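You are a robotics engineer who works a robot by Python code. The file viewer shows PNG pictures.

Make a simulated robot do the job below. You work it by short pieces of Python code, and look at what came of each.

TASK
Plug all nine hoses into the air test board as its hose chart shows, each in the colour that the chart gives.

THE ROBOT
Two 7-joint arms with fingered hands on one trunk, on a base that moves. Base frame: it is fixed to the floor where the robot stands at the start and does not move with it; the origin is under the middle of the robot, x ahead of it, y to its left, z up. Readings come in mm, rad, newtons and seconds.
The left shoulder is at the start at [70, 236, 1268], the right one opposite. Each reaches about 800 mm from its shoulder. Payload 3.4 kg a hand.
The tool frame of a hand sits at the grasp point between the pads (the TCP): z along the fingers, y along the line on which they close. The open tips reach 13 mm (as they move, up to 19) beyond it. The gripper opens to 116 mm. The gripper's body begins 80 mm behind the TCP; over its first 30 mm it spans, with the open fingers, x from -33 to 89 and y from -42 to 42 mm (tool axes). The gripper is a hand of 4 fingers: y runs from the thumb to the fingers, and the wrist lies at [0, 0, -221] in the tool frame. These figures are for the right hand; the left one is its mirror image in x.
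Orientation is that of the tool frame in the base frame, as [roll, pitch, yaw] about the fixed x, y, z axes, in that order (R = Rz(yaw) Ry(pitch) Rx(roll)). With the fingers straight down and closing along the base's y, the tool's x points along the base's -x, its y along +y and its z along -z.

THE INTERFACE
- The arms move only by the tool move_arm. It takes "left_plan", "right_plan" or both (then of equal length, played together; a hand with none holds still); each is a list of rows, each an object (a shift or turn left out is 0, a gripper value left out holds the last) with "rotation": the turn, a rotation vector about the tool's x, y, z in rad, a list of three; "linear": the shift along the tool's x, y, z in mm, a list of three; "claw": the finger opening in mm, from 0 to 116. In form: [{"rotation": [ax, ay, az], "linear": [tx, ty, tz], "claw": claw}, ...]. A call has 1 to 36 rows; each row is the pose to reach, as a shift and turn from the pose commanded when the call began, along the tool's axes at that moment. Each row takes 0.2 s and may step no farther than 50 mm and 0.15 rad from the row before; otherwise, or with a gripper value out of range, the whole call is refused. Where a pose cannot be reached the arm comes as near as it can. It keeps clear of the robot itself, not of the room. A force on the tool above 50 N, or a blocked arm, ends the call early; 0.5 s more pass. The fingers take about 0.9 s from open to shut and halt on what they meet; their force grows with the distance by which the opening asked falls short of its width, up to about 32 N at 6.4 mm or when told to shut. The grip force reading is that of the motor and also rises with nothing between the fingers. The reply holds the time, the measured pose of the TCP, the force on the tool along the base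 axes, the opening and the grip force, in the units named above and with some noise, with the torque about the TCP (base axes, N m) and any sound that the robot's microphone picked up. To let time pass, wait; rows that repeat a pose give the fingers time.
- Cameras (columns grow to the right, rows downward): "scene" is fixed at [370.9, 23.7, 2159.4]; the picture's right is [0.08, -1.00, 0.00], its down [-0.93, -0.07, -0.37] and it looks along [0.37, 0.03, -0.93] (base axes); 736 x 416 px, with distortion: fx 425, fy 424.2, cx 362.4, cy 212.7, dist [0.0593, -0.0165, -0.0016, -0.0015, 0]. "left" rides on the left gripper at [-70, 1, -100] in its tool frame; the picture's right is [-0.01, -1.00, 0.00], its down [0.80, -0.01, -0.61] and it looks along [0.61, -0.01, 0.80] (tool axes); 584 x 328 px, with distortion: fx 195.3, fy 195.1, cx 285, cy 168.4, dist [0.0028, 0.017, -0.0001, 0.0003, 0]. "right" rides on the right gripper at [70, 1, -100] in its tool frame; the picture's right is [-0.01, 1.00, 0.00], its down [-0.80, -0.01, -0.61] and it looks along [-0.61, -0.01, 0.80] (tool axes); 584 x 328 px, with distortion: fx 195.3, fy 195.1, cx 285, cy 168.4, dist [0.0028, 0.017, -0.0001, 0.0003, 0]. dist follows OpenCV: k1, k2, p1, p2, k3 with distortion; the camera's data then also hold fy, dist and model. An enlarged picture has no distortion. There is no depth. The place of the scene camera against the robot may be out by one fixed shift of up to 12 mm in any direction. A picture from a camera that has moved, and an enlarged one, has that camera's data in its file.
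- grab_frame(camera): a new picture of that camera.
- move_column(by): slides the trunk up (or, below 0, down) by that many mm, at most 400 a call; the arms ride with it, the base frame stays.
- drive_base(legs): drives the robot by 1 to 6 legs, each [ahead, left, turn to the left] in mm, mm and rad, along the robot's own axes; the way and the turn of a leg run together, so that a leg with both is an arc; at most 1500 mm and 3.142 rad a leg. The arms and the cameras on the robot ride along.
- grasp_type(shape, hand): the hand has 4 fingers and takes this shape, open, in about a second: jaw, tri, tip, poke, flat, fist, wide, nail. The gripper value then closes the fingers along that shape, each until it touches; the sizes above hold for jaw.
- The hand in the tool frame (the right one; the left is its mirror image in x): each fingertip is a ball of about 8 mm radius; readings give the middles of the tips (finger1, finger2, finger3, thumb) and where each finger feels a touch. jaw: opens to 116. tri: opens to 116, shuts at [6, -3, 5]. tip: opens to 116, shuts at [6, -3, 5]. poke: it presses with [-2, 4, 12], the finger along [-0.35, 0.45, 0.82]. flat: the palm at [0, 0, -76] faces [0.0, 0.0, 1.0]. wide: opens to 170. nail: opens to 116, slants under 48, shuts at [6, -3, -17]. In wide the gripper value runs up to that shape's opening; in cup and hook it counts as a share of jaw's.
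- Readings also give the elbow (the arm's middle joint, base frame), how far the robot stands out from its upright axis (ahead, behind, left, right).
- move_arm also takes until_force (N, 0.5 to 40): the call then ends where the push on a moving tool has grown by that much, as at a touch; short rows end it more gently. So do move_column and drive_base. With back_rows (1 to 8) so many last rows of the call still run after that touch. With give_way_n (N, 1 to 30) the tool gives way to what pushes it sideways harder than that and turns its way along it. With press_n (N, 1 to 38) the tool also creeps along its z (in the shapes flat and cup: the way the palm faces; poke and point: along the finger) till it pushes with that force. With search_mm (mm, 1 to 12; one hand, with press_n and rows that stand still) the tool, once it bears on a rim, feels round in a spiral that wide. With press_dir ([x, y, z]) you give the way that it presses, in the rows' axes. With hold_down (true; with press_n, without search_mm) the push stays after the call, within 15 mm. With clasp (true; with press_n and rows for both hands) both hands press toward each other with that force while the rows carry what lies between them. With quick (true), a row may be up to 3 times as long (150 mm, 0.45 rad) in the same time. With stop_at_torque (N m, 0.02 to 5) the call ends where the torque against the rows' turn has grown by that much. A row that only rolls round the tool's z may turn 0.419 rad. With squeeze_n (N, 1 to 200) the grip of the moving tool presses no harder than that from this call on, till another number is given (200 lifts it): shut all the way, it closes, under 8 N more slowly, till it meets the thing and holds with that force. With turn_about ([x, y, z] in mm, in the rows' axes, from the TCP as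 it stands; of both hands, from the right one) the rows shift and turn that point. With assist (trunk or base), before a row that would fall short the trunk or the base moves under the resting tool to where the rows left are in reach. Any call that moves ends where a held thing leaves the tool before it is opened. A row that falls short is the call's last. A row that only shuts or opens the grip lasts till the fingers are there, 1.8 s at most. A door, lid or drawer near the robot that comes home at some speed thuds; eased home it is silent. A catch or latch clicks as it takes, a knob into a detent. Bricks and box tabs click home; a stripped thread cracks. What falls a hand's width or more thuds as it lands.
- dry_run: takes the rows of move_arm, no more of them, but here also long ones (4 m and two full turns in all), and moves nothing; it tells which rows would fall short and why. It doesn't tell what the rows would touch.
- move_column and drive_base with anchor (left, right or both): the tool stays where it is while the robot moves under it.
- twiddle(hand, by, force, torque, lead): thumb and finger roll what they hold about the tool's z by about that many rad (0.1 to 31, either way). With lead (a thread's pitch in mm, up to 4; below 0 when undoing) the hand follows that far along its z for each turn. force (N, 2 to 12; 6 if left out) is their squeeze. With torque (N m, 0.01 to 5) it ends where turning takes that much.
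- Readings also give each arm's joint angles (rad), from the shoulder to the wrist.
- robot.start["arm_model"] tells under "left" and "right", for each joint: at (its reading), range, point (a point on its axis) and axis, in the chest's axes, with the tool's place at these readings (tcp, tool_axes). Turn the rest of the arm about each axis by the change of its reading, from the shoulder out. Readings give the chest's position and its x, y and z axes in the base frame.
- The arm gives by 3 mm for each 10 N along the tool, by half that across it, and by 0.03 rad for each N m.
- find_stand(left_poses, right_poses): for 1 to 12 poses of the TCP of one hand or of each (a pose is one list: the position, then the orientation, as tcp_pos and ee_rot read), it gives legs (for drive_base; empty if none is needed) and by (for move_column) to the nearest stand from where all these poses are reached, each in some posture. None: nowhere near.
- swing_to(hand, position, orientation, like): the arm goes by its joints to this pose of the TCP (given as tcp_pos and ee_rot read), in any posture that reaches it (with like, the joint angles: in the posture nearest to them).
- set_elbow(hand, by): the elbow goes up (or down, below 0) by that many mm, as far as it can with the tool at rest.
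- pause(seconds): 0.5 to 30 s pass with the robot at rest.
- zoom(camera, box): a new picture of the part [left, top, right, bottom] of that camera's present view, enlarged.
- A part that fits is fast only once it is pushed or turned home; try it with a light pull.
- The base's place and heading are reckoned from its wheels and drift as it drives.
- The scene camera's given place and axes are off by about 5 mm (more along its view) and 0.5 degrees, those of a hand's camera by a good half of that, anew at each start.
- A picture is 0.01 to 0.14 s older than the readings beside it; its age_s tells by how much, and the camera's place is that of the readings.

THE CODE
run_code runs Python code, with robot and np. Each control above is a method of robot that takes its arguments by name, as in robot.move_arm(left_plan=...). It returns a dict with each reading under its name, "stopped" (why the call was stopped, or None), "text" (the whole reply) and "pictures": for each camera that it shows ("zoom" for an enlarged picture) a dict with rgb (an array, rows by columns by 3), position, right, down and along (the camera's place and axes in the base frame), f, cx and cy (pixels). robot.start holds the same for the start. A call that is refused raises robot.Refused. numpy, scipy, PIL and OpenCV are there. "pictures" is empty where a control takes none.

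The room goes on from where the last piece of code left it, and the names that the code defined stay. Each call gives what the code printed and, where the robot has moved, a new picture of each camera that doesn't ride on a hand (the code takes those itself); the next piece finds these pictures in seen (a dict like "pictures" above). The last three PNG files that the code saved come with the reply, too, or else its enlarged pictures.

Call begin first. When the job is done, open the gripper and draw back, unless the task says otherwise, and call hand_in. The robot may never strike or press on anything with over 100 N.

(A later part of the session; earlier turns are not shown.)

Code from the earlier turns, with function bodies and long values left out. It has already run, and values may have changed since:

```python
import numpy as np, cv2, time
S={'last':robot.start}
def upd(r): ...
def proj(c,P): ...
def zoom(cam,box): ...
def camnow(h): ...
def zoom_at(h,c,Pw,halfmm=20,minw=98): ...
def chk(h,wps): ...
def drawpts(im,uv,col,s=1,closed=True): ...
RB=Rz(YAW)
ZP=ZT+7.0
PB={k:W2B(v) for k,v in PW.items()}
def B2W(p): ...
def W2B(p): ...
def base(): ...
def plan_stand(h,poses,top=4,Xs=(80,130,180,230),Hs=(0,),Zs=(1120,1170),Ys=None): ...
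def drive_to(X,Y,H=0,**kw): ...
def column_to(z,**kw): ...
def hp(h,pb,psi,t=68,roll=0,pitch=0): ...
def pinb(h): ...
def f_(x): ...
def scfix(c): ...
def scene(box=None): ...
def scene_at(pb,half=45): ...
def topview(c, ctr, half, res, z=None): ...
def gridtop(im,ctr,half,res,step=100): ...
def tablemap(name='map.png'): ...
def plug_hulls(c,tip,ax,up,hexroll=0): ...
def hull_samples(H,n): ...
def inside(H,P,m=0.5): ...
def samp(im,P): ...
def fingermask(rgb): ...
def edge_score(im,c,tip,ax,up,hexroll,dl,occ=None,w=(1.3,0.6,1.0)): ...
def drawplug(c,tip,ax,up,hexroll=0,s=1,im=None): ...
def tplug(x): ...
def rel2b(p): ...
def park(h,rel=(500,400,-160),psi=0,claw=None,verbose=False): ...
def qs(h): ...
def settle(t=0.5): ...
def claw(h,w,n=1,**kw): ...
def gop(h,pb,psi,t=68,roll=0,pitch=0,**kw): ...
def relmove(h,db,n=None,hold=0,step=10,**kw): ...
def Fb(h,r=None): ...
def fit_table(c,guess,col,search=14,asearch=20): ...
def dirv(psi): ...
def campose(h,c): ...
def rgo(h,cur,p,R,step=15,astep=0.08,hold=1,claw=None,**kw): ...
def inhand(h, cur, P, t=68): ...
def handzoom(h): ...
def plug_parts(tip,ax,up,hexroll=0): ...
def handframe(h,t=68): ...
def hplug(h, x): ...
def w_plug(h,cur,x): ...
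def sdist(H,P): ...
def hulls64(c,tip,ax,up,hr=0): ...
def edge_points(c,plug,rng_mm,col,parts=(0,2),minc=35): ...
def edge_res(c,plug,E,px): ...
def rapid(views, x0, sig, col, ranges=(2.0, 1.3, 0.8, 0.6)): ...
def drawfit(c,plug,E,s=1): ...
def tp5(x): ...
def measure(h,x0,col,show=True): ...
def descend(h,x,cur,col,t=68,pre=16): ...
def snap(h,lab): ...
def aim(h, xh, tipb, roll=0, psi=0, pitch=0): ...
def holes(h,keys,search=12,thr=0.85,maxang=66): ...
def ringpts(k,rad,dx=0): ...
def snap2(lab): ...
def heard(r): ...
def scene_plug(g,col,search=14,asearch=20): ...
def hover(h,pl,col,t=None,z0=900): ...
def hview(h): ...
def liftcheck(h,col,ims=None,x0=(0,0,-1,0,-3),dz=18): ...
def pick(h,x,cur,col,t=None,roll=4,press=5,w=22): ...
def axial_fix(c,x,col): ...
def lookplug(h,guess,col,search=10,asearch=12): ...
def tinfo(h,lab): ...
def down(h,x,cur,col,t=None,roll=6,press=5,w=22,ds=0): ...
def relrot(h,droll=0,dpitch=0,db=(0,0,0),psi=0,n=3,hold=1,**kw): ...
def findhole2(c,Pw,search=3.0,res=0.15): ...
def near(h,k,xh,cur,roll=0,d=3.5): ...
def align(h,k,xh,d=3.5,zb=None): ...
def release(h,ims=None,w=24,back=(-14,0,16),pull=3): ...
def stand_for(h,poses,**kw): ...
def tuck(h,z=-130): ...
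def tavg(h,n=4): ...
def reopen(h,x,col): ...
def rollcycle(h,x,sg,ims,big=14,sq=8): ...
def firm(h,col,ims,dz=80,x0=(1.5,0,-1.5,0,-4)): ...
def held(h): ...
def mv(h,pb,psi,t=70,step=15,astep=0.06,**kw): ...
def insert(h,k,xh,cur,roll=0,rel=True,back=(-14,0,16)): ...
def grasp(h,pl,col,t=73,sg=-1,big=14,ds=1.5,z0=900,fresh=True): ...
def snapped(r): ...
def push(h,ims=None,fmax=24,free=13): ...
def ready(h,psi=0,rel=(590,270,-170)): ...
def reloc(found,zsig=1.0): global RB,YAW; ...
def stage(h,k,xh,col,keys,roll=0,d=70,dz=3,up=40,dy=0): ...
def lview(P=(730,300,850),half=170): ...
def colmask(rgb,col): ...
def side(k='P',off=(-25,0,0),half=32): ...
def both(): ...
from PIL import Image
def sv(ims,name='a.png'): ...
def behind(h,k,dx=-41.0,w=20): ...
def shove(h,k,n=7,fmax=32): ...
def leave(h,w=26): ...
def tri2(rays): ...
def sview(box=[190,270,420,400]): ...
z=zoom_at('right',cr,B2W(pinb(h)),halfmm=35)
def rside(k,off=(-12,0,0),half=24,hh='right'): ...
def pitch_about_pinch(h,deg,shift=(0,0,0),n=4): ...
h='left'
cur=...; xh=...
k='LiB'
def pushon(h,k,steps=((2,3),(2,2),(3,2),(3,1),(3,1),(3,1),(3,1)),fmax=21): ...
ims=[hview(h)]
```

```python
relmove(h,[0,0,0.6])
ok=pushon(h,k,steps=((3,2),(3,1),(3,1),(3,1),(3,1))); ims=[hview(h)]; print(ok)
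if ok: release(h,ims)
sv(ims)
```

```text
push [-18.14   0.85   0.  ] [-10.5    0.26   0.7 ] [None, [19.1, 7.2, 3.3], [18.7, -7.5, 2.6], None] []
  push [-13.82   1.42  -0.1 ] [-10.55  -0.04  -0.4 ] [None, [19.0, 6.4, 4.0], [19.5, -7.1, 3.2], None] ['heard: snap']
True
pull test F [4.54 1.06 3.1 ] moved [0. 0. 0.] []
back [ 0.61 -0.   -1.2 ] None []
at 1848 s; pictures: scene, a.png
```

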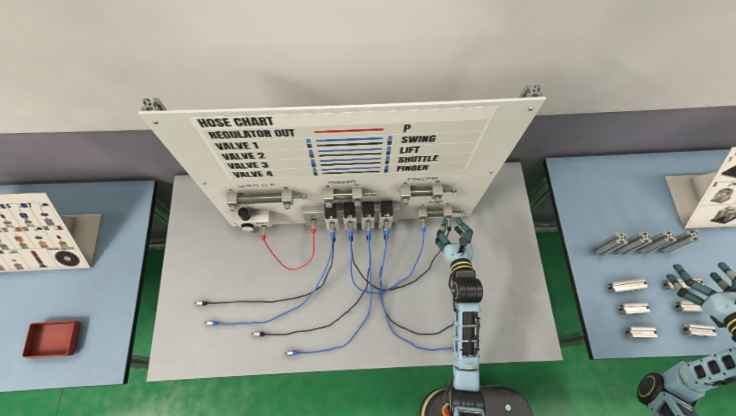

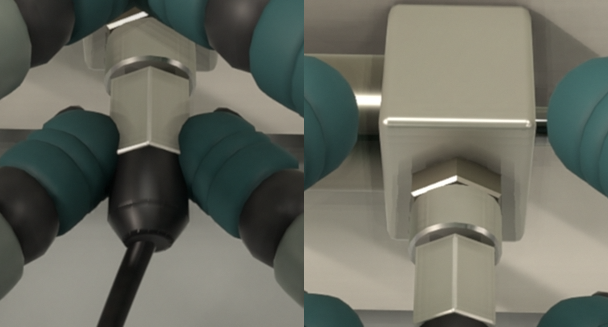

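```python
d=pinb(h)-PB[k]; print(d)
r=relmove(h,[-41.5-d[0],1.2-d[1],0],step=4,hold=1); r=claw(h,20)
r=relmove(h,[0,0,0.8-d[2]],step=3,hold=1,until_force=3); print(pinb(h)-PB[k],r['stopped'])
ims=[hview(h)]
r=claw(h,10,squeeze_n=18); r=claw(h,0,n=2,squeeze_n=18); print('shut',pinb(h)-PB[k],Fb(h))
for i in range(7):
    r=relmove(h,[2,0,0],n=2,hold=2); print(' ',pinb(h)-PB[k],Fb(h),r.get(h+'_touch'),heard(r))
    if np.hypot(*Fb(h)[1:])>6 or Fb(h)[0]<-15 or (pinb(h)-PB[k])[0]>-31: break
ims.append(hview(h))
leave(h)
c=camnow(h); ims.append(zoom_at(h,c,B2W(PB[k]+[-10,0,0]),halfmm=22)['rgb']); sv(ims)
```

```text
[-29.14   1.2   16.09]
[-41.63   1.18   0.3 ] None
shut [-41.73   1.21   0.4 ] [0.21 0.07 0.5 ]
  [-40.28   0.44   0.4 ] [-0.25  0.35  0.3 ] None []
  [-38.75   1.7    0.1 ] [-0.77  0.84  0.1 ] None []
  [-39.14   1.16   1.3 ] [-4.83  0.82 -0.5 ] None []
  [-38.79   1.3    1.  ] [-9.42  0.68  0.7 ] None []
  [-37.95   2.07   2.4 ] [-12.31   1.58   1.5 ] None []
  [-37.76   2.14   2.91] [-16.62   1.9    1.1 ] None []
None [-0.18  0.13  0.3 ] []
at 1865 s; pictures: scene, a.png
```

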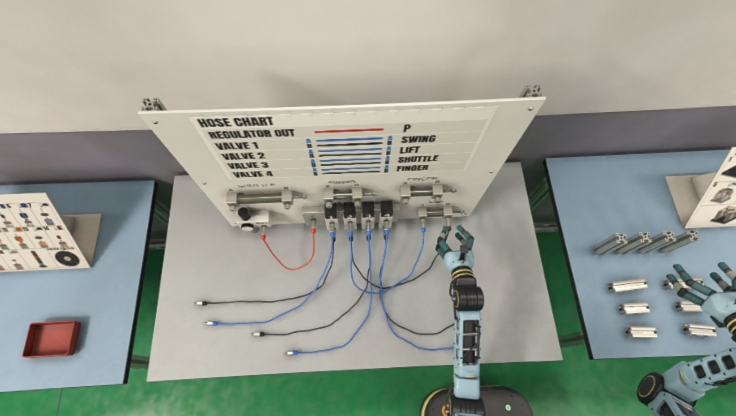

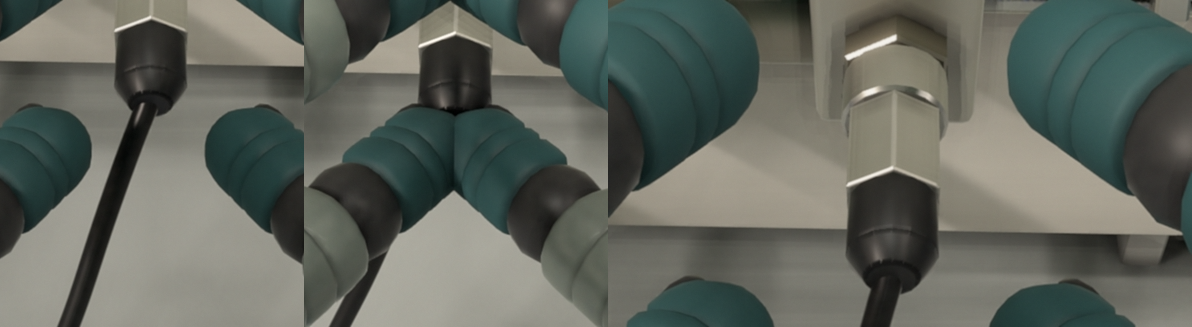

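```python
r=relmove(h,[-50,0,60],step=15,until_force=4); print(r['stopped'],heard(r))
tuck('left',-70); tablemap()
S['org'][2]=0.3
pl,im0=scene_plug((570,-372,-60),'black'); sv([im0])
st=stand_for(h,[hp(h,np.r_[pl[:2],ZP],pl[2],73),hp(h,np.r_[pl[:2],ZP+120],pl[2],73)],Xs=(70,100,130,160),Ys=(-500,-460,-420,-380,-340),Zs=(1140,1175))
st2=stand_for(h,[hp(h,PB['FiB']+[-90,0,40],0,70),hp(h,PB['FiB']+[-10,0,0],0,70)],Xs=(100,130,160),Ys=(-520,-480,-440,-400),Zs=(1200,1260,1320))
```

```text
None []
scene plug [ 566.58 -370.26  -56.78] 0.56
stand [  70 -500    0 1175] score 0.56
stand [ 100 -480    0 1260] score 0.60
at 1870 s; pictures: scene, map.png, a.png
```

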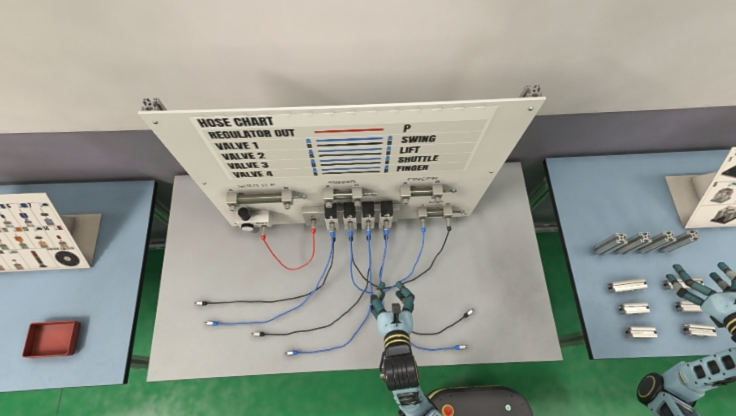

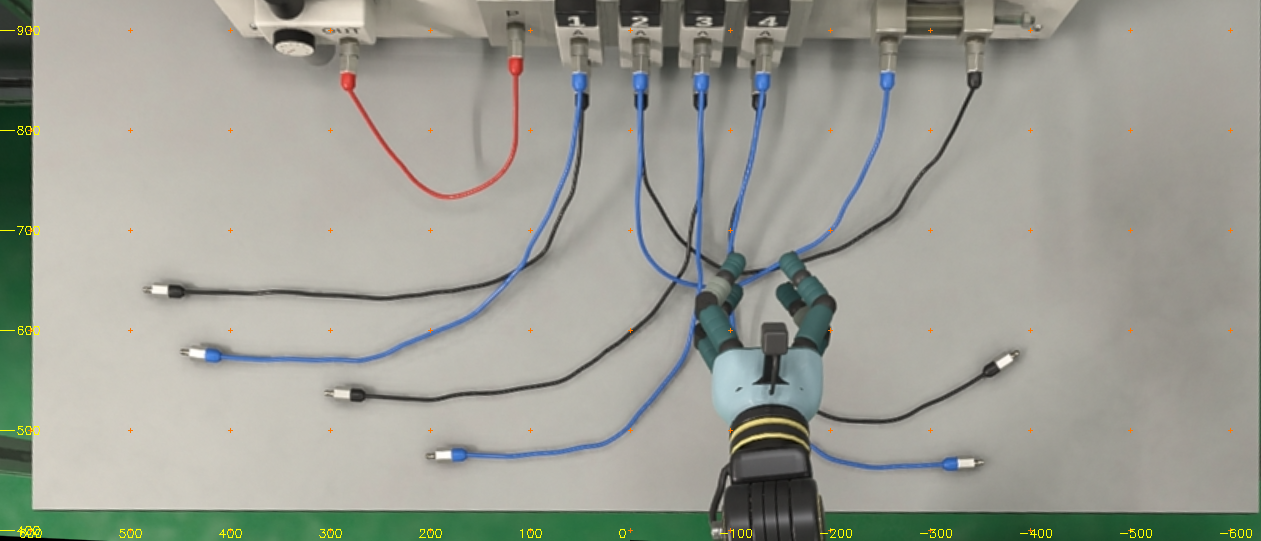

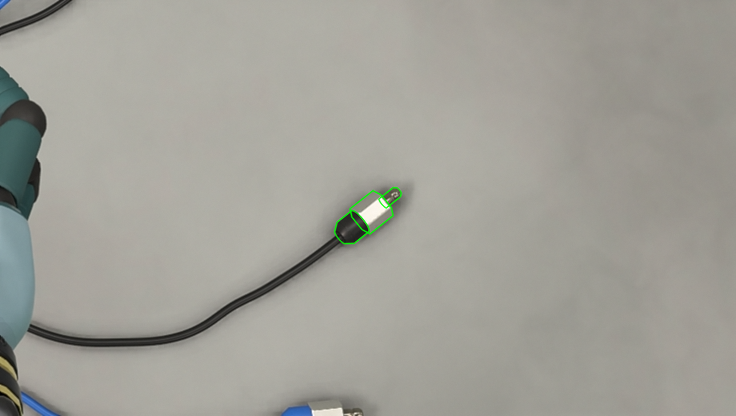

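```python
drive_to(80,-485); column_to(1165)
ready(h,-30)
x,ims=grasp(h,pl,'black',sg=-1,z0=920); sv(ims)
```

```text
base [  78.   -483.59    0.18 1139.4 ] None 
   q [-0.12, -0.035, 0.234, 1.866, 1.203, -1.306, 0.264] elbow [ 143.05 -247.65  888.9 ] pin [ 554.47 -351.59  828.03]
look [ 565.47 -369.15  -56.62] 0.45
look2 [ 565.01 -369.82  -55.76] 0.46
down z=786.9 tips [[18.6, 17.8, 5.0], [18.9, -17.1, 5.0]] touch [[24.6, 19.4, 14.0], None] Fz 5.3 gf 0.0 gap 17.6
sq tips [[18.7, 14.3, 4.9], [19.3, -12.6, 5.6]] touch [[20.7, 11.8, 7.3], [21.0, -6.8, 4.8]] Fz 4.5 gf 7.9 gap 3.3
up tips [[18.5, 14.1, 3.4], [19.3, -12.6, 5.6]] touch [[18.6, 8.7, 5.6], [20.3, -6.4, 4.8]] Fz 0.7 gf 8.1 gap 2.8
tilt tips [[18.5, 14.1, 3.4], [19.3, -12.6, 5.6]] touch [[18.9, 9.4, 5.5], [19.9, -6.8, 4.8]] Fz -0.4 gf 8.1 gap 2.8
set tips [[18.5, 14.1, 3.4], [19.3, -12.6, 5.6]] touch [[18.8, 8.8, 4.6], [20.4, -5.5, 5.7]] Fz 4.3 gf 7.8 gap 2.9
0 tips [[18.5, 14.1, 3.4], [19.3, -12.6, 5.6]] touch [[18.1, 8.1, 4.3], [21.1, -7.6, 7.7]] Fz 6.0 gf 7.9 gap 2.8
1 tips [[18.5, 14.1, 3.4], [19.1, -10.4, 4.0]] touch [[17.4, 7.7, 4.3], [21.1, -7.5, 7.1]] Fz 10.1 gf 7.8 gap 3.1
2 tips [[18.5, 14.1, 3.4], [19.1, -10.4, 4.0]] touch [[18.3, 7.8, 4.2], [20.0, -7.8, 6.2]] Fz 10.8 gf 8.5 gap 3.1
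at 1900 s; pictures: scene, a.png
```

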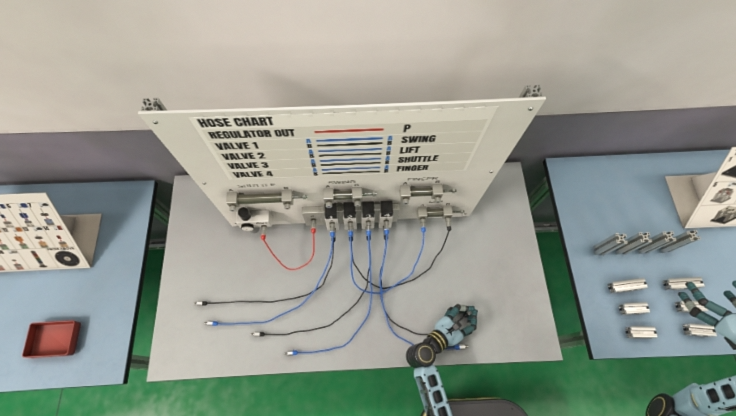

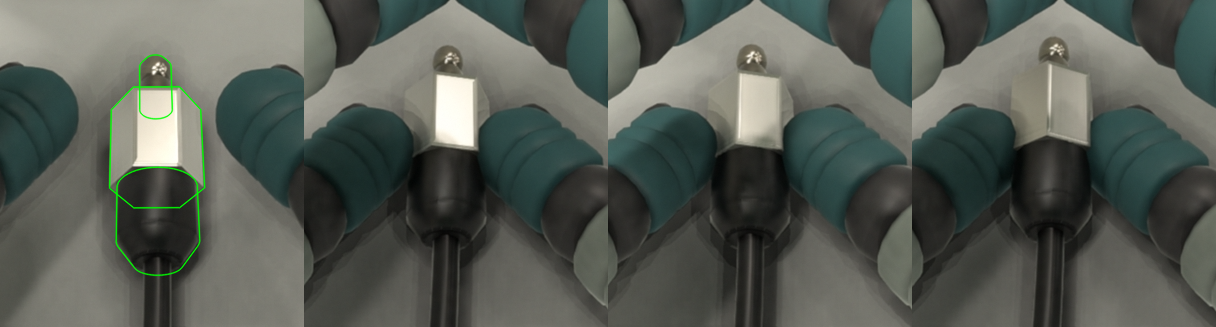

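```python
ims=[]; xh=firm(h,'black',ims,dz=70); print(xh)
if xh is not None:
    mv(h,[600,-330,920],-35,70,step=10,astep=0.05); print(Fb(h),held(h))
    column_to(1265); drive_to(115,-470); print(pinb(h),Fb(h),held(h))
    mv(h,[690,-275,1080],-10,70,step=10,astep=0.05); print(Fb(h),held(h))
    xh,cur,im,good,fd=stage(h,'FiB',xh,'black',['FiB','FiA','SwB','SwA'],roll=0,up=20)
    print(xh,list(fd.keys()),Fb(h)); ims+=[im[:,140:444],camnow(h)['rgb']]
sv(ims)
```

```text
up14 tips [[19.0, 12.6, 3.3], [19.1, -10.4, 4.0]] touch [[17.8, 8.0, 3.1], [19.4, -4.9, 3.4]] Fz -0.1 gf 13.5 gap 4.1
touch [18.4  19.37 13.9   3.82]
in hand [ 2.02  1.57 -1.22  0.1  -3.45] [(21, 32)] 0.024 [0.26 0.02 0.53 0.09 0.54]
[ 2.02  1.57 -1.22  0.1  -3.45]
[-0.75  1.55  0.3 ] True
base [ 116.07 -465.4     0.52 1263.2 ] None left_touch: [-, [18.3, 9.0, 3.8], [19.4, -6.0, 4.0], -]
[ 637.65 -315.47 1020.8 ] [-0.61 -0.61  0.3 ] True
[-0.64 -0.2   0.4 ] True
   q [0.185, -0.143, -0.01, 1.979, -0.091, -0.913, 1.503] elbow [ 262.85 -270.9  1002.2 ] pin [ 742.58 -260.84 1057.65]
reloc ['FiB', 'FiA', 'SwB'] [-2.65  1.56  0.08 -0.03] rms 0.09 org [ -9.9  -10.53   0.38] yaw 9.59
in hand [ 2.11  1.62 -1.31 -0.01 -0.01] [(22, 32)] 0.038 [0.27 0.03 0.54 0.1  0.61]
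good
[ 2.11  1.62 -1.31 -0.01 -0.01] ['FiB', 'FiA', 'SwB'] [0.38 0.44 0.3 ]
at 1922 s; pictures: scene, a.png
```

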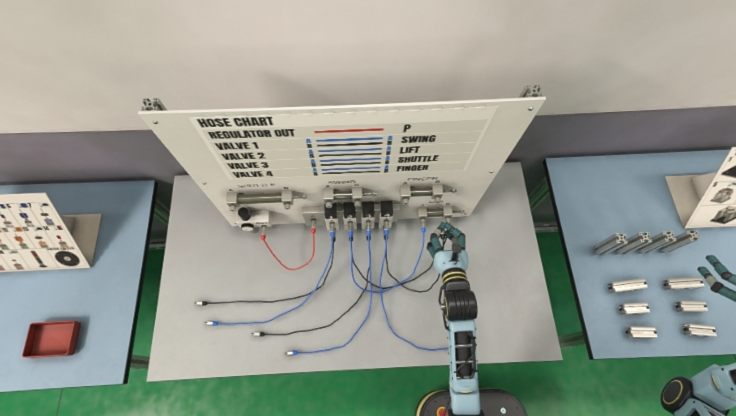

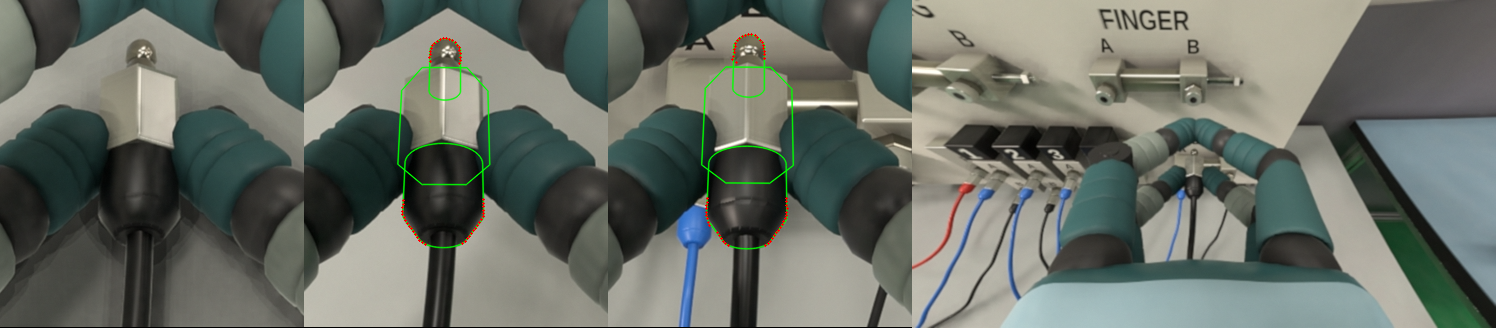

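```python
def insert2(h,k,xh,cur,roll=0):
    im=near(h,k,xh,cur,roll)
    if im is None: return False,[hview(h)]
    ims=[im]; p0=pinb(h)
    r=relmove(h,[13,0,0],step=0.7,until_force=4); dd=pinb(h)-p0; print('in',dd,Fb(h),bool(r['stopped']),heard(r)); ims.append(hview(h))
    if dd[0]<4.5: return False,ims
    ok=snapped(r) or pushon(h,k,steps=(((2,3),(2,2)) if dd[0]<7 else ())+((4,3),(3,2),(3,1),(3,1),(3,1),(3,1)))
    if ok and Fb(h)[0]>-14:
        r=relmove(h,[2.5,0,0],n=2,hold=2); print('  home',pinb(h)-PB[k],Fb(h))
    ims.append(hview(h)); print('snap' if ok else 'NO SNAP')
    if ok: release(h,ims)
    return ok,ims
k='FiB'; ok,ims=insert2(h,k,xh,cur,0); sv(ims)
```

```text
hole score 0.84 offset [ 0.8  -0.13  0.63]  by readings [-3.79 -0.02 -0.85]
in [ 8.82 -1.11 -0.5 ] [-0.63 -1.31 -1.1 ] True []
  push [-16.33  -1.57   0.96] [-5.41 -0.2  -0.3 ] [None, [18.2, 9.3, 3.1], [19.1, -6.5, 3.7], None] []
  push [-16.24  -2.4    1.47] [-9.96 -0.75 -0.2 ] [None, [17.8, 8.2, 3.5], [18.7, -6.1, 4.2], None] []
  push [-15.1   -0.67   1.08] [-13.1    0.49  -2.7 ] [None, [18.3, 8.6, 3.4], [18.7, -6.3, 4.6], None] []
  push [-13.8   -1.42   1.89] [-19.14  -1.02  -2.9 ] [None, [17.7, 7.9, 3.8], [18.9, -5.5, 4.6], None] []
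  push [-9.82 -0.68  2.29] [-19.74   0.19  -3.  ] [None, [17.2, 7.4, 3.5], [19.1, -6.2, 3.8], None] []
  push [-8.24 -2.15  1.99] [-19.61   0.37  -2.  ] [None, [17.9, 8.0, 4.1], [18.6, -5.7, 3.9], None] []
NO SNAP
at 1935 s; pictures: scene, a.png
```

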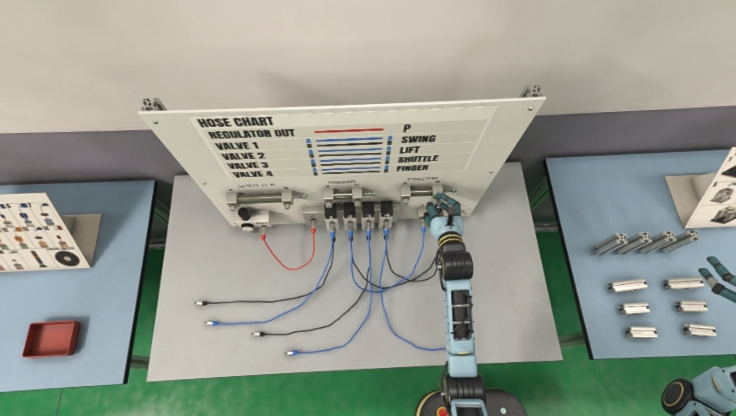

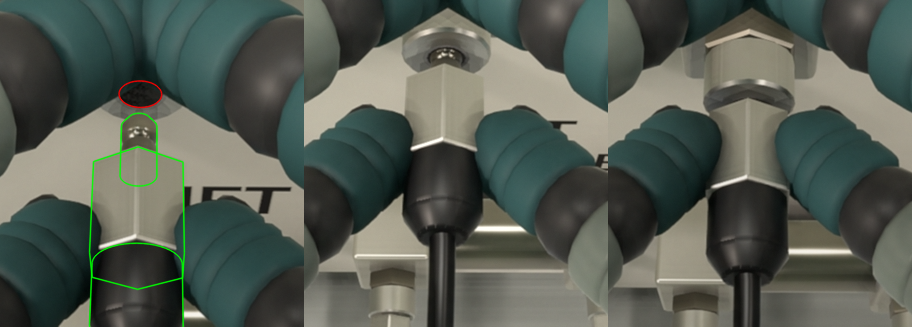

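```python
im=behind(h,k,dx=-42.0)
d=pinb(h)-PB[k]
r=relmove(h,[0,0,0.3-d[2]],hold=1)
sv([im])
```

```text
unloaded [-10.12  -1.07   1.35] [ 0.81 -0.03  1.  ]
open [-9.48 -1.48  1.35] [0.21 0.07 0.1 ]
back [-43.58  -2.21   2.05] [0.03 0.2  0.2 ] None
at 1943 s; pictures: scene, a.png
```

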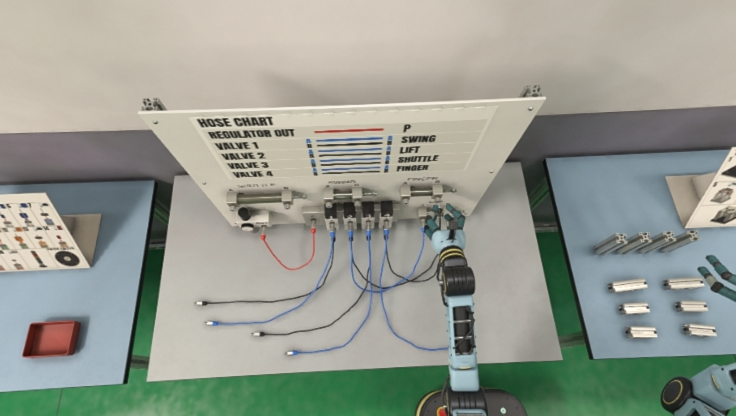

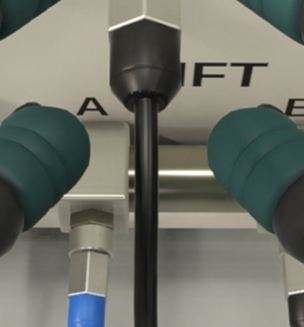

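```python
ok,ims=shove(h,k,n=9); print(ok)
if ok:
    leave(h); c=camnow(h); ims.append(zoom_at(h,c,B2W(PB[k]+[-10,0,0]),halfmm=22)['rgb'])
sv(ims)
```

```text
shut [-43.88  -0.74   0.66] [-2.4  -0.41  0.8 ] [[19.8, 6.2, 5.8], [19.3, -5.7, 5.8]] None
  [-43.51  -0.71  -0.13] [-4.95  0.13 -1.1 ] None []
  [-41.93  -0.98   0.17] [-6.43  0.38 -0.8 ] None []
  [-40.77  -0.48  -0.73] [-9.98 -0.24 -1.8 ] None []
  [-39.18  -1.66  -0.82] [-11.8    0.98  -1.3 ] None []
  [-39.77  -1.17  -0.51] [-14.12   0.46  -1.7 ] None []
  [-39.56  -1.52  -0.51] [-16.6    0.17  -2.8 ] [None, None, [16.4, -3.3, 11.0], None] []
  [-39.22  -1.78  -0.41] [-20.17  -1.15  -2.7 ] [None, None, [16.4, -3.8, 11.2], None] []
  [-36.66  -2.01   1.4 ] [-24.43  -1.14  -3.4 ] [None, None, [15.7, -3.1, 11.4], None] []
  [-36.45  -2.25   1.61] [-25.49  -1.98  -4.5 ] [None, None, [15.2, -4.1, 12.7], None] []
False
at 1957 s; pictures: scene, a.png
```

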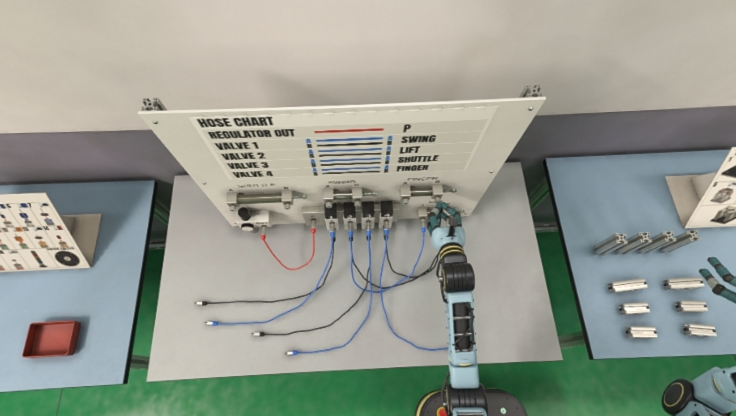

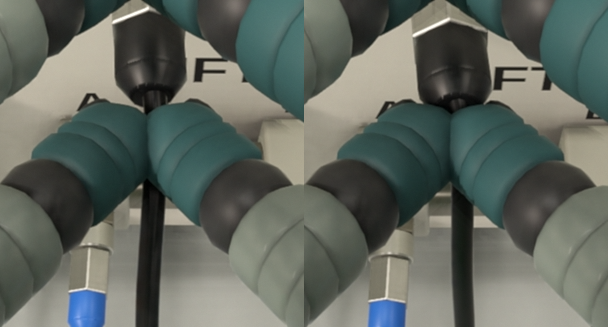

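```python
for i in range(6):
    f=Fb(h)[0]
    if f>-2: break
    r=relmove(h,[max(f/2.0,-6),0,0],step=1.5,hold=1)
r=claw(h,22,squeeze_n=200); settle(); print(pinb(h)-PB[k],Fb(h))
ready('right',40,rel=(560,200,-170))
ok_,txt=chk('right',[hp('right',[770,-460,1050],70,85)]); print(ok_)
mv('right',[770,-460,1050],70,85,step=15); settle()
sv([hview(h),rside(k,off=(-22,0,0),half=30)['rgb']])
```

```text
[-39.81  -1.02  -0.35] [0.31 0.05 0.1 ]
True
at 1973 s; pictures: scene, a.png
```

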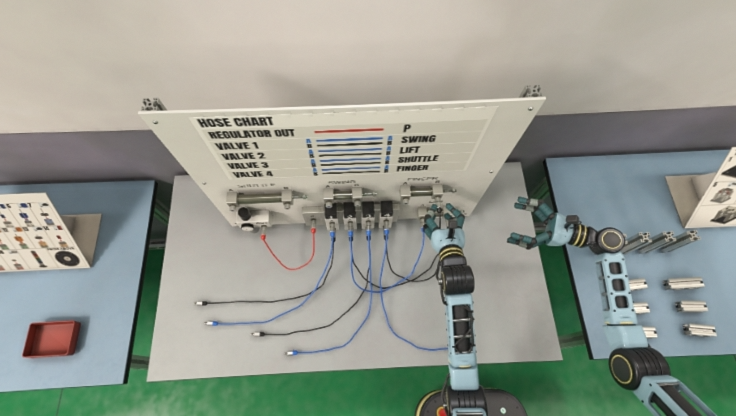

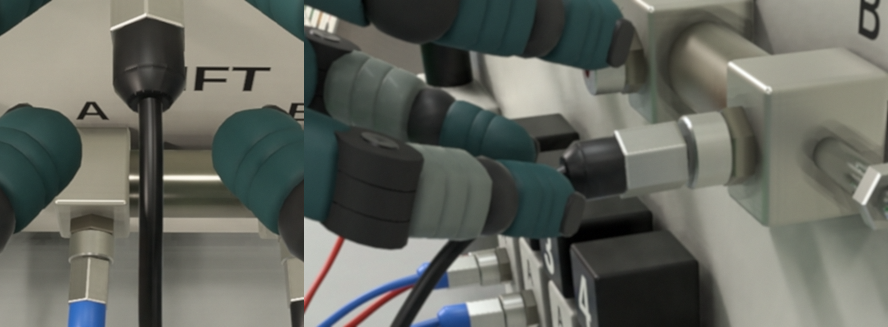

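```python
mv('right',[815,-440,1045],85,85,step=10); settle()
z=rside(k,off=(-8,0,0),half=14); print(W2B(z['position']))
sv([z['rgb']])
```

```text
Traceback (most recent call last):
  File "code160", line 1, in <module>
    mv('right',[815,-440,1045],85,85,step=10); settle()
    ~~^^^^^^^^^^^^^^^^^^^^^^^^^^^^^^^^^^^^^^^
  File "code70", line 6, in mv
    if not ok: raise Exception(txt)
               ^^^^^^^^^^^^^^^^^^^^
Exception: right hand would fall short: row 1 (row 1: the arm is stretched; short by 26.0 mm and 0.122 rad; no clear posture reaches the last pose from here; it does with the base 100.0 mm ahead and 0.0 to the left; it does with the tool turned by [0.0, -0.052, -0.524] rad about the base axes; with assist the robot looks for a place from which the rows are in reach)
at 1973 s; pictures: scene
```

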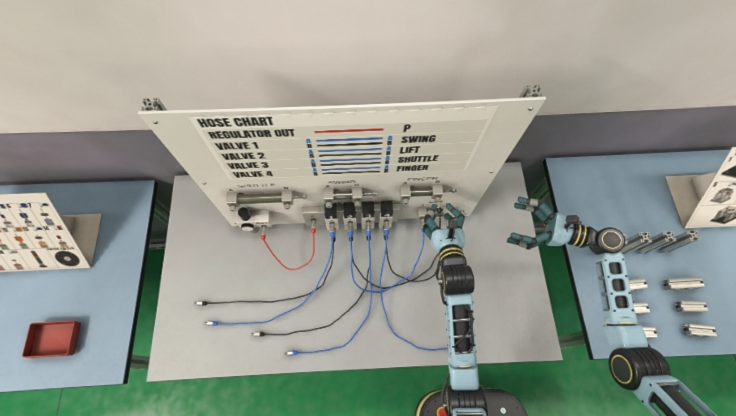

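```python
z=rside(k,off=(-10,0,0),half=14)
ax=RB@np.array([1.,0,0]); up=np.array([0,0,1.])
a=np.linspace(0,2*np.pi,60)
ims=[z['rgb']]
for dep in (8,11.5):
    im=drawplug(z,B2W(PB[k]+[dep,0,0]),ax,up,np.pi/6)
    drawpts(im,proj(z,B2W(PB[k])+9*(np.outer(np.cos(a),RB[:,1])+np.outer(np.sin(a),[0,0,1]))),(255,0,0)); ims.append(im)
Image.fromarray(np.vstack(ims)).save('a.png')
```

```text
at 1973 s; pictures: a.png
```

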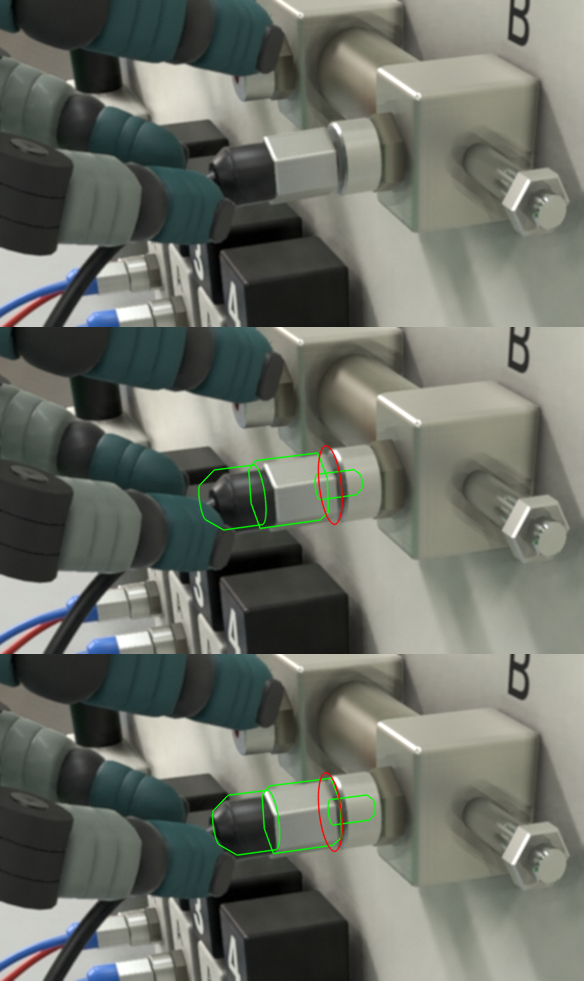

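```python
_upd0=upd; LOG=[]
def upd(r):
    hh=[l for l in r['text'].split('\n') if l.startswith('heard')]
    if hh: LOG.append((r.get('time'),hh)); print('   [sound]',hh)
    return _upd0(r)
def pulltest(h,k,F=8,dy=None):
    d=pinb(h)-PB[k]
    r=claw(h,22,squeeze_n=200)
    r=relmove(h,[-12.5-d[0],0 if dy is None else dy-d[1],1.0-d[2]],step=3,hold=1,until_force=3); print('at',pinb(h)-PB[k],r['stopped'])
    r=claw(h,0,n=2,squeeze_n=10); r=claw(h,0,n=2,squeeze_n=32); print('grip',Fb(h),r.get(h+'_touch')); ims=[hview(h)]; p0=pinb(h)
    for i in range(8):
        r=relmove(h,[-1.2,0,0],step=0.6,hold=2); print('  pull',pinb(h)-p0,Fb(h))
        if Fb(h)[0]>F: break
    ims.append(hview(h)); return ims
ims=pulltest(h,k); ims.append(rside(k,off=(-10,0,0),half=14)['rgb']); sv(ims)
```

```text
at [-13.8   -0.77   2.45] None
grip [ 0.69 -0.12 -1.2 ] [None, [18.1, 7.5, 4.8], [19.0, -7.1, 3.9], None]
  pull [-0.27 -0.06 -0.11] [3.83 1.08 0.  ]
  pull [-0.32  0.04  0.09] [ 5.74 -0.26 -0.7 ]
  pull [ 0.08 -0.02 -0.11] [ 8.46 -1.53  0.4 ]
at 1981 s; pictures: scene, a.png
```

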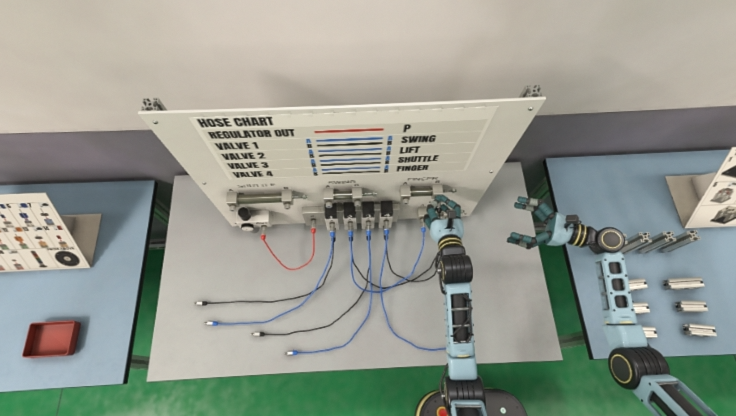

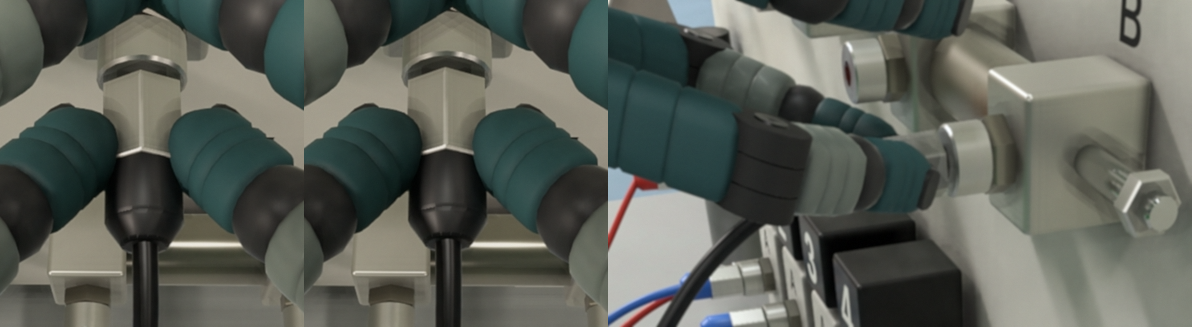

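```python
def gapview(h): return zoom(h,[255,133,315,166.7])['rgb'][:,100:484]
ims=[gapview(h)]
for i in range(7):
    r=relmove(h,[2.0,0,0],n=2,hold=2); print('push',pinb(h)-PB[k],Fb(h),r[h+'_ft_torque'] if h+'_ft_torque' in r else '')
    if Fb(h)[0]<-14: break
ims.append(gapview(h))
for dz in (-1.5,3,-1.5):
    r=relmove(h,[0,0,dz],n=2,hold=2); print('wig',pinb(h)-PB[k],Fb(h))
for dy in (-1.5,3,-1.5):
    r=relmove(h,[0,dy,0],n=2,hold=2); print('wig',pinb(h)-PB[k],Fb(h))
ims.append(gapview(h)); sv(ims)
```

```text
push [-13.14  -0.18   1.24] [5.84 2.16 0.8 ] [0.01, -0.08, -0.02]
push [-12.9   -0.23   1.25] [ 3.35  0.04 -0.3 ] [0.0, -0.03, 0.0]
push [-12.3   -1.13   1.66] [-3.01 -0.4  -1.5 ] [-0.02, 0.04, 0.01]
push [-11.79  -1.02   2.16] [-7.6   0.07 -1.4 ] [-0.06, 0.13, -0.03]
push [-12.05  -0.99   2.07] [-10.36   0.53  -0.5 ] [-0.03, 0.21, 0.06]
   [sound] ['heard: snap']
push [-11.37  -0.81   3.48] [-12.53   0.9   -1.7 ] [-0.03, 0.26, 0.01]
push [-10.99  -0.79   3.59] [-14.89   0.08  -3.2 ] [-0.06, 0.28, -0.03]
wig [-10.84  -0.78   3.08] [-15.4    1.89  -1.1 ]
wig [-8.45 -1.21  1.89] [-16.34   0.53  -5.  ]
wig [-8.53 -1.19  1.79] [-15.45  -0.23  -3.9 ]
wig [-8.48 -1.39  1.79] [-16.07   1.5   -2.4 ]
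wig [-8.32 -1.14  1.79] [-17.12  -1.06  -2.6 ]
wig [-8.33 -1.24  1.79] [-16.67   0.38  -3.  ]
at 1993 s; pictures: scene, a.png
```

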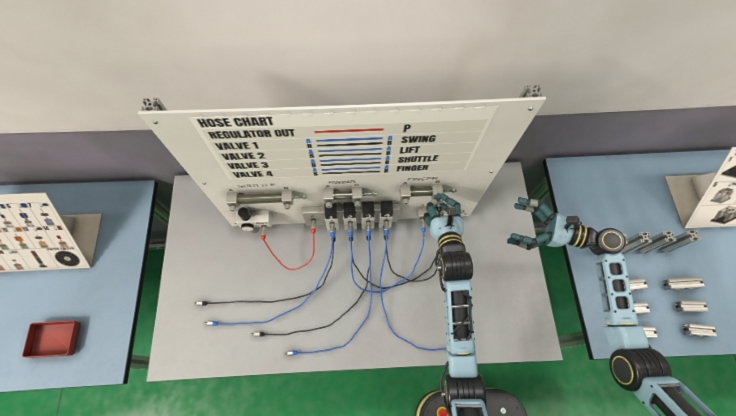

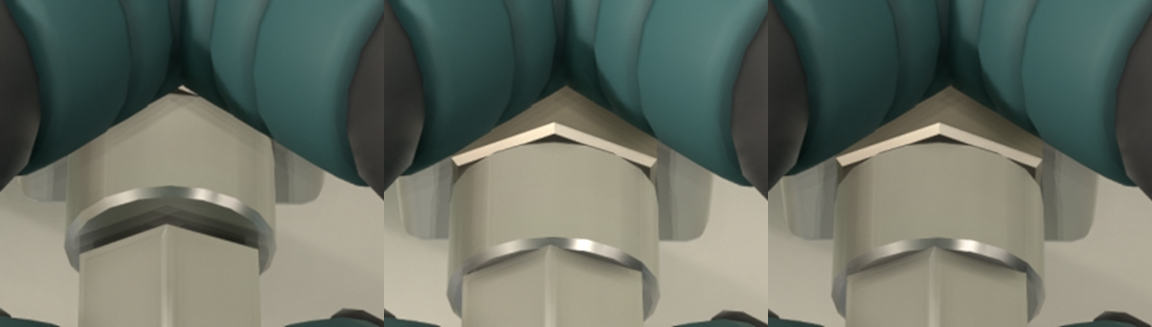

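```python
ims=[]; release(h,ims); c=camnow(h); ims.append(zoom_at(h,c,B2W(PB[k]+[-3,0,0]),halfmm=14)['rgb']); sv(ims)
r=relmove(h,[-50,0,40],step=15,until_force=4); print(r['stopped'])
relmove('right',[-100,-80,60],step=25); tuck('right',-50)
park('left',(470,480,-120)); tablemap()
```

```text
pull test F [5.69 2.49 0.9 ] moved [0. 0. 0.] []
back [-0.25 -0.26  0.5 ] None []
None
at 2010 s; pictures: scene, a.png, map.png
```

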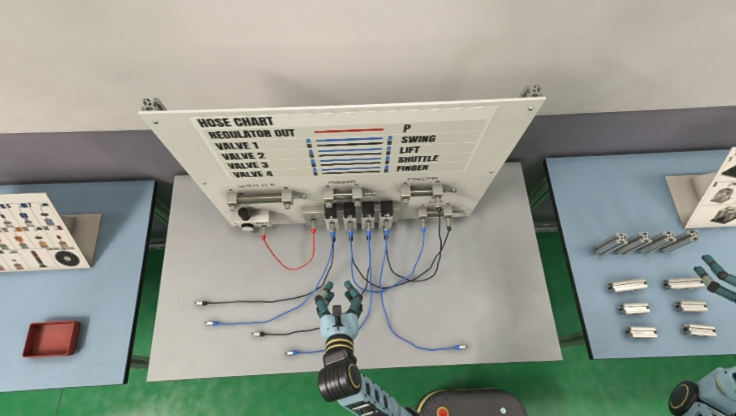

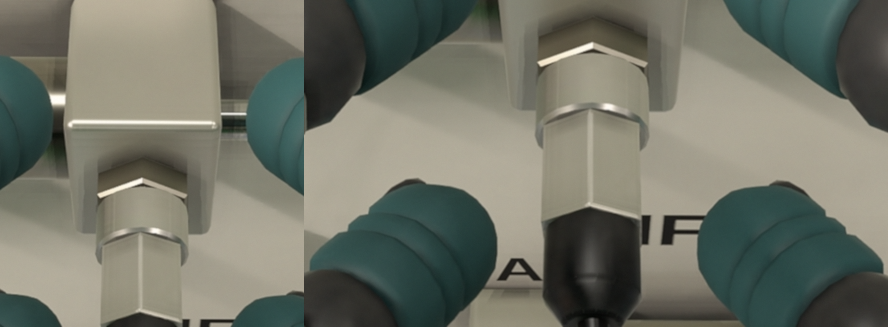

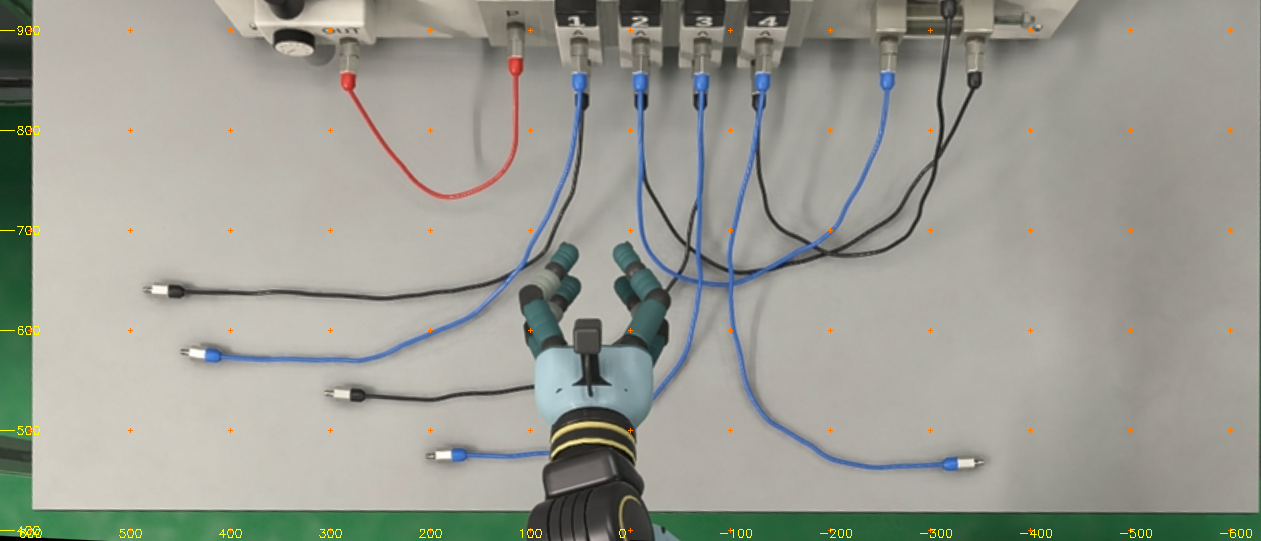

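```python
S['org'][2]=0.3
pl,im0=scene_plug((466,-335,-90),'blue')
st=stand_for(h,[hp(h,np.r_[pl[:2],ZP],pl[2],73),hp(h,np.r_[pl[:2],ZP+120],pl[2],73)],Xs=(-20,10,40,70),Ys=(-420,-380,-340,-300),Zs=(1140,1175))
tuck('left',-90)
drive_to(st[0],st[1]); column_to(st[3])
ready(h,-45,rel=(540,200,-170))
x,ims=grasp(h,pl,'blue',sg=-1,z0=900); sv(ims)
```

```text
scene plug [ 466.68 -331.64  -87.28] 0.51
stand [  40 -420    0 1140] score 0.60
base [  42.05 -419.65    0.49 1261.6 ] None 
   q [0.056, 0.195, 0.11, 1.723, 1.477, -1.667, 0.208] elbow [ 152.62 -128.5   877.5 ] pin [ 464.34 -308.77  830.13]
look [ 466.71 -332.95  -86.56] 0.48
look2 [ 468.1  -331.46  -86.59] 0.51
down z=787.3 tips [[19.3, 15.6, 4.7], [18.5, -17.6, 5.9]] touch [[24.3, 17.5, 13.9], None] Fz 4.7 gf 0.0 gap 17.6
sq tips [[19.2, 13.2, 3.9], [18.9, -13.0, 4.0]] touch [[20.7, 10.0, 5.7], [20.3, -7.2, 3.4]] Fz 4.5 gf 8.4 gap 3.3
up tips [[18.8, 12.6, 3.8], [18.4, -10.5, 3.6]] touch [[19.0, 5.4, 3.6], [18.9, -9.5, 3.5]] Fz 0.0 gf 8.3 gap 3.2
tilt tips [[18.8, 12.6, 3.8], [18.4, -10.5, 3.6]] touch [[20.7, 6.7, 4.9], [18.8, -8.7, 4.0]] Fz 0.6 gf 7.9 gap 3.2
set tips [[18.8, 12.6, 3.8], [18.4, -10.5, 3.6]] touch [[18.7, 6.5, 3.7], [19.0, -9.3, 4.3]] Fz 4.0 gf 8.0 gap 3.2
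0 tips [[19.0, 11.0, 2.5], [18.4, -10.5, 3.6]] touch [[18.0, 6.4, 3.7], [19.0, -9.5, 4.6]] Fz 5.2 gf 8.0 gap 3.2
1 tips [[19.0, 11.0, 2.5], [19.2, -10.6, 3.3]] touch [[17.5, 5.8, 3.0], [19.8, -8.6, 5.2]] Fz 7.5 gf 8.1 gap 3.2
2 tips [[19.0, 11.0, 2.5], [19.2, -10.6, 3.3]] touch [[18.0, 6.9, 2.4], [21.6, -9.5, 7.1]] Fz 9.7 gf 8.4 gap 3.2
at 2042 s; pictures: scene, a.png
```

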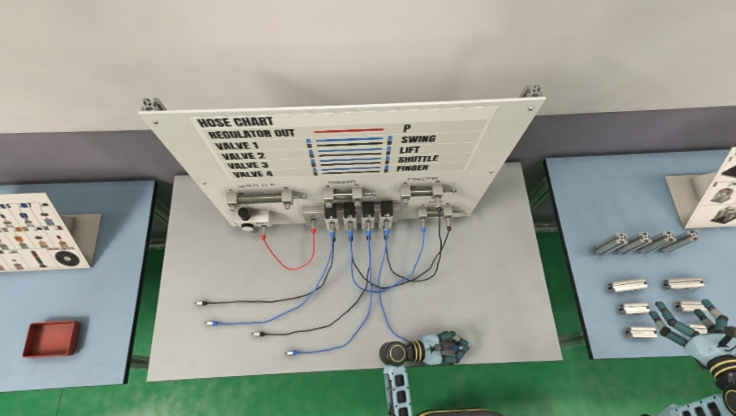

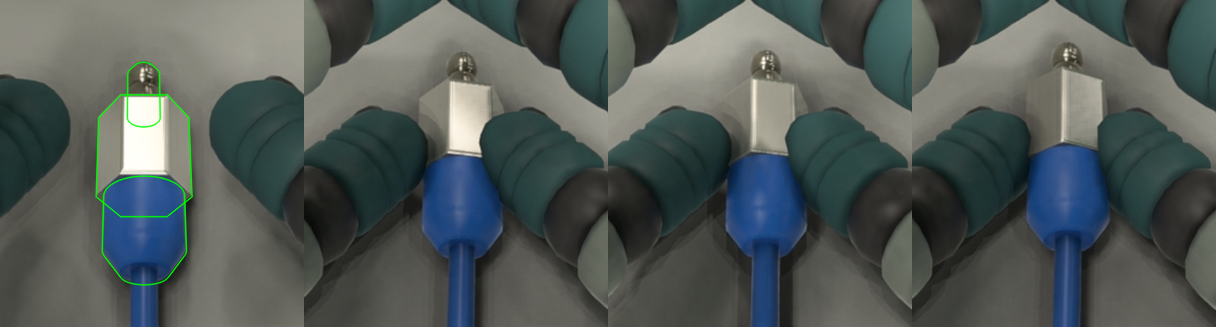

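```python
ims=[]; xh=firm(h,'blue',ims,dz=70); print(xh)
if xh is not None:
    mv(h,[520,-290,900],-55,70,step=10,astep=0.05); print(Fb(h),held(h))
    column_to(1265); drive_to(115,-390); print(pinb(h),Fb(h),held(h))
    mv(h,[680,-190,1080],-10,70,step=10,astep=0.05); print(Fb(h),held(h))
    xh,cur,im,good,fd=stage(h,'FiA',xh,'blue',['FiA','SwB','SwA'],roll=0,up=20)
    print(xh,list(fd.keys()),Fb(h)); ims+=[im[:,140:444],camnow(h)['rgb']]
sv(ims)
```

```text
up14 tips [[19.0, 11.0, 2.5], [19.2, -10.6, 3.3]] touch [[17.8, 6.5, 3.0], [18.2, -7.8, 2.3]] Fz 0.4 gf 14.0 gap 2.9
touch [17.87 18.73 13.3   3.05]
in hand [ 1.48 -1.11 -2.76 -0.47 -2.19] [(20, 16)] 0.029 [1.19 0.08 2.23 0.26 1.78]
[ 1.48 -1.11 -2.76 -0.47 -2.19]
[-0.26  0.25  0.5 ] True
base [ 115.25 -394.6     0.09 1264.2 ] None left_touch: [-, [17.9, 6.2, 3.4], [18.5, -8.1, 3.6], -]
[ 594.75 -261.04 1022.2 ] [-0.26 -0.36 -1.  ] True
[ 0.71 -0.63  0.4 ] True
   q [0.22, -0.19, 0.059, 1.972, -0.073, -0.953, 1.424] elbow [ 271.36 -208.41 1008.2 ] pin [ 742.77 -167.53 1059.8 ]
reloc ['FiA', 'SwB', 'SwA'] [-0.56  0.57  0.73 -0.18] rms 0.05 org [-10.81  -7.51   1.03] yaw 9.42
in hand [ 0.72 -1.17 -1.55 -0.28  2.67] [(20, 26)] 0.033 [0.39 0.03 0.86 0.11 1.1 ]
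good
[ 0.72 -1.17 -1.55 -0.28  2.67] ['FiA', 'SwB', 'SwA'] [-0.2   0.64 -0.8 ]
at 2068 s; pictures: scene, a.png
```

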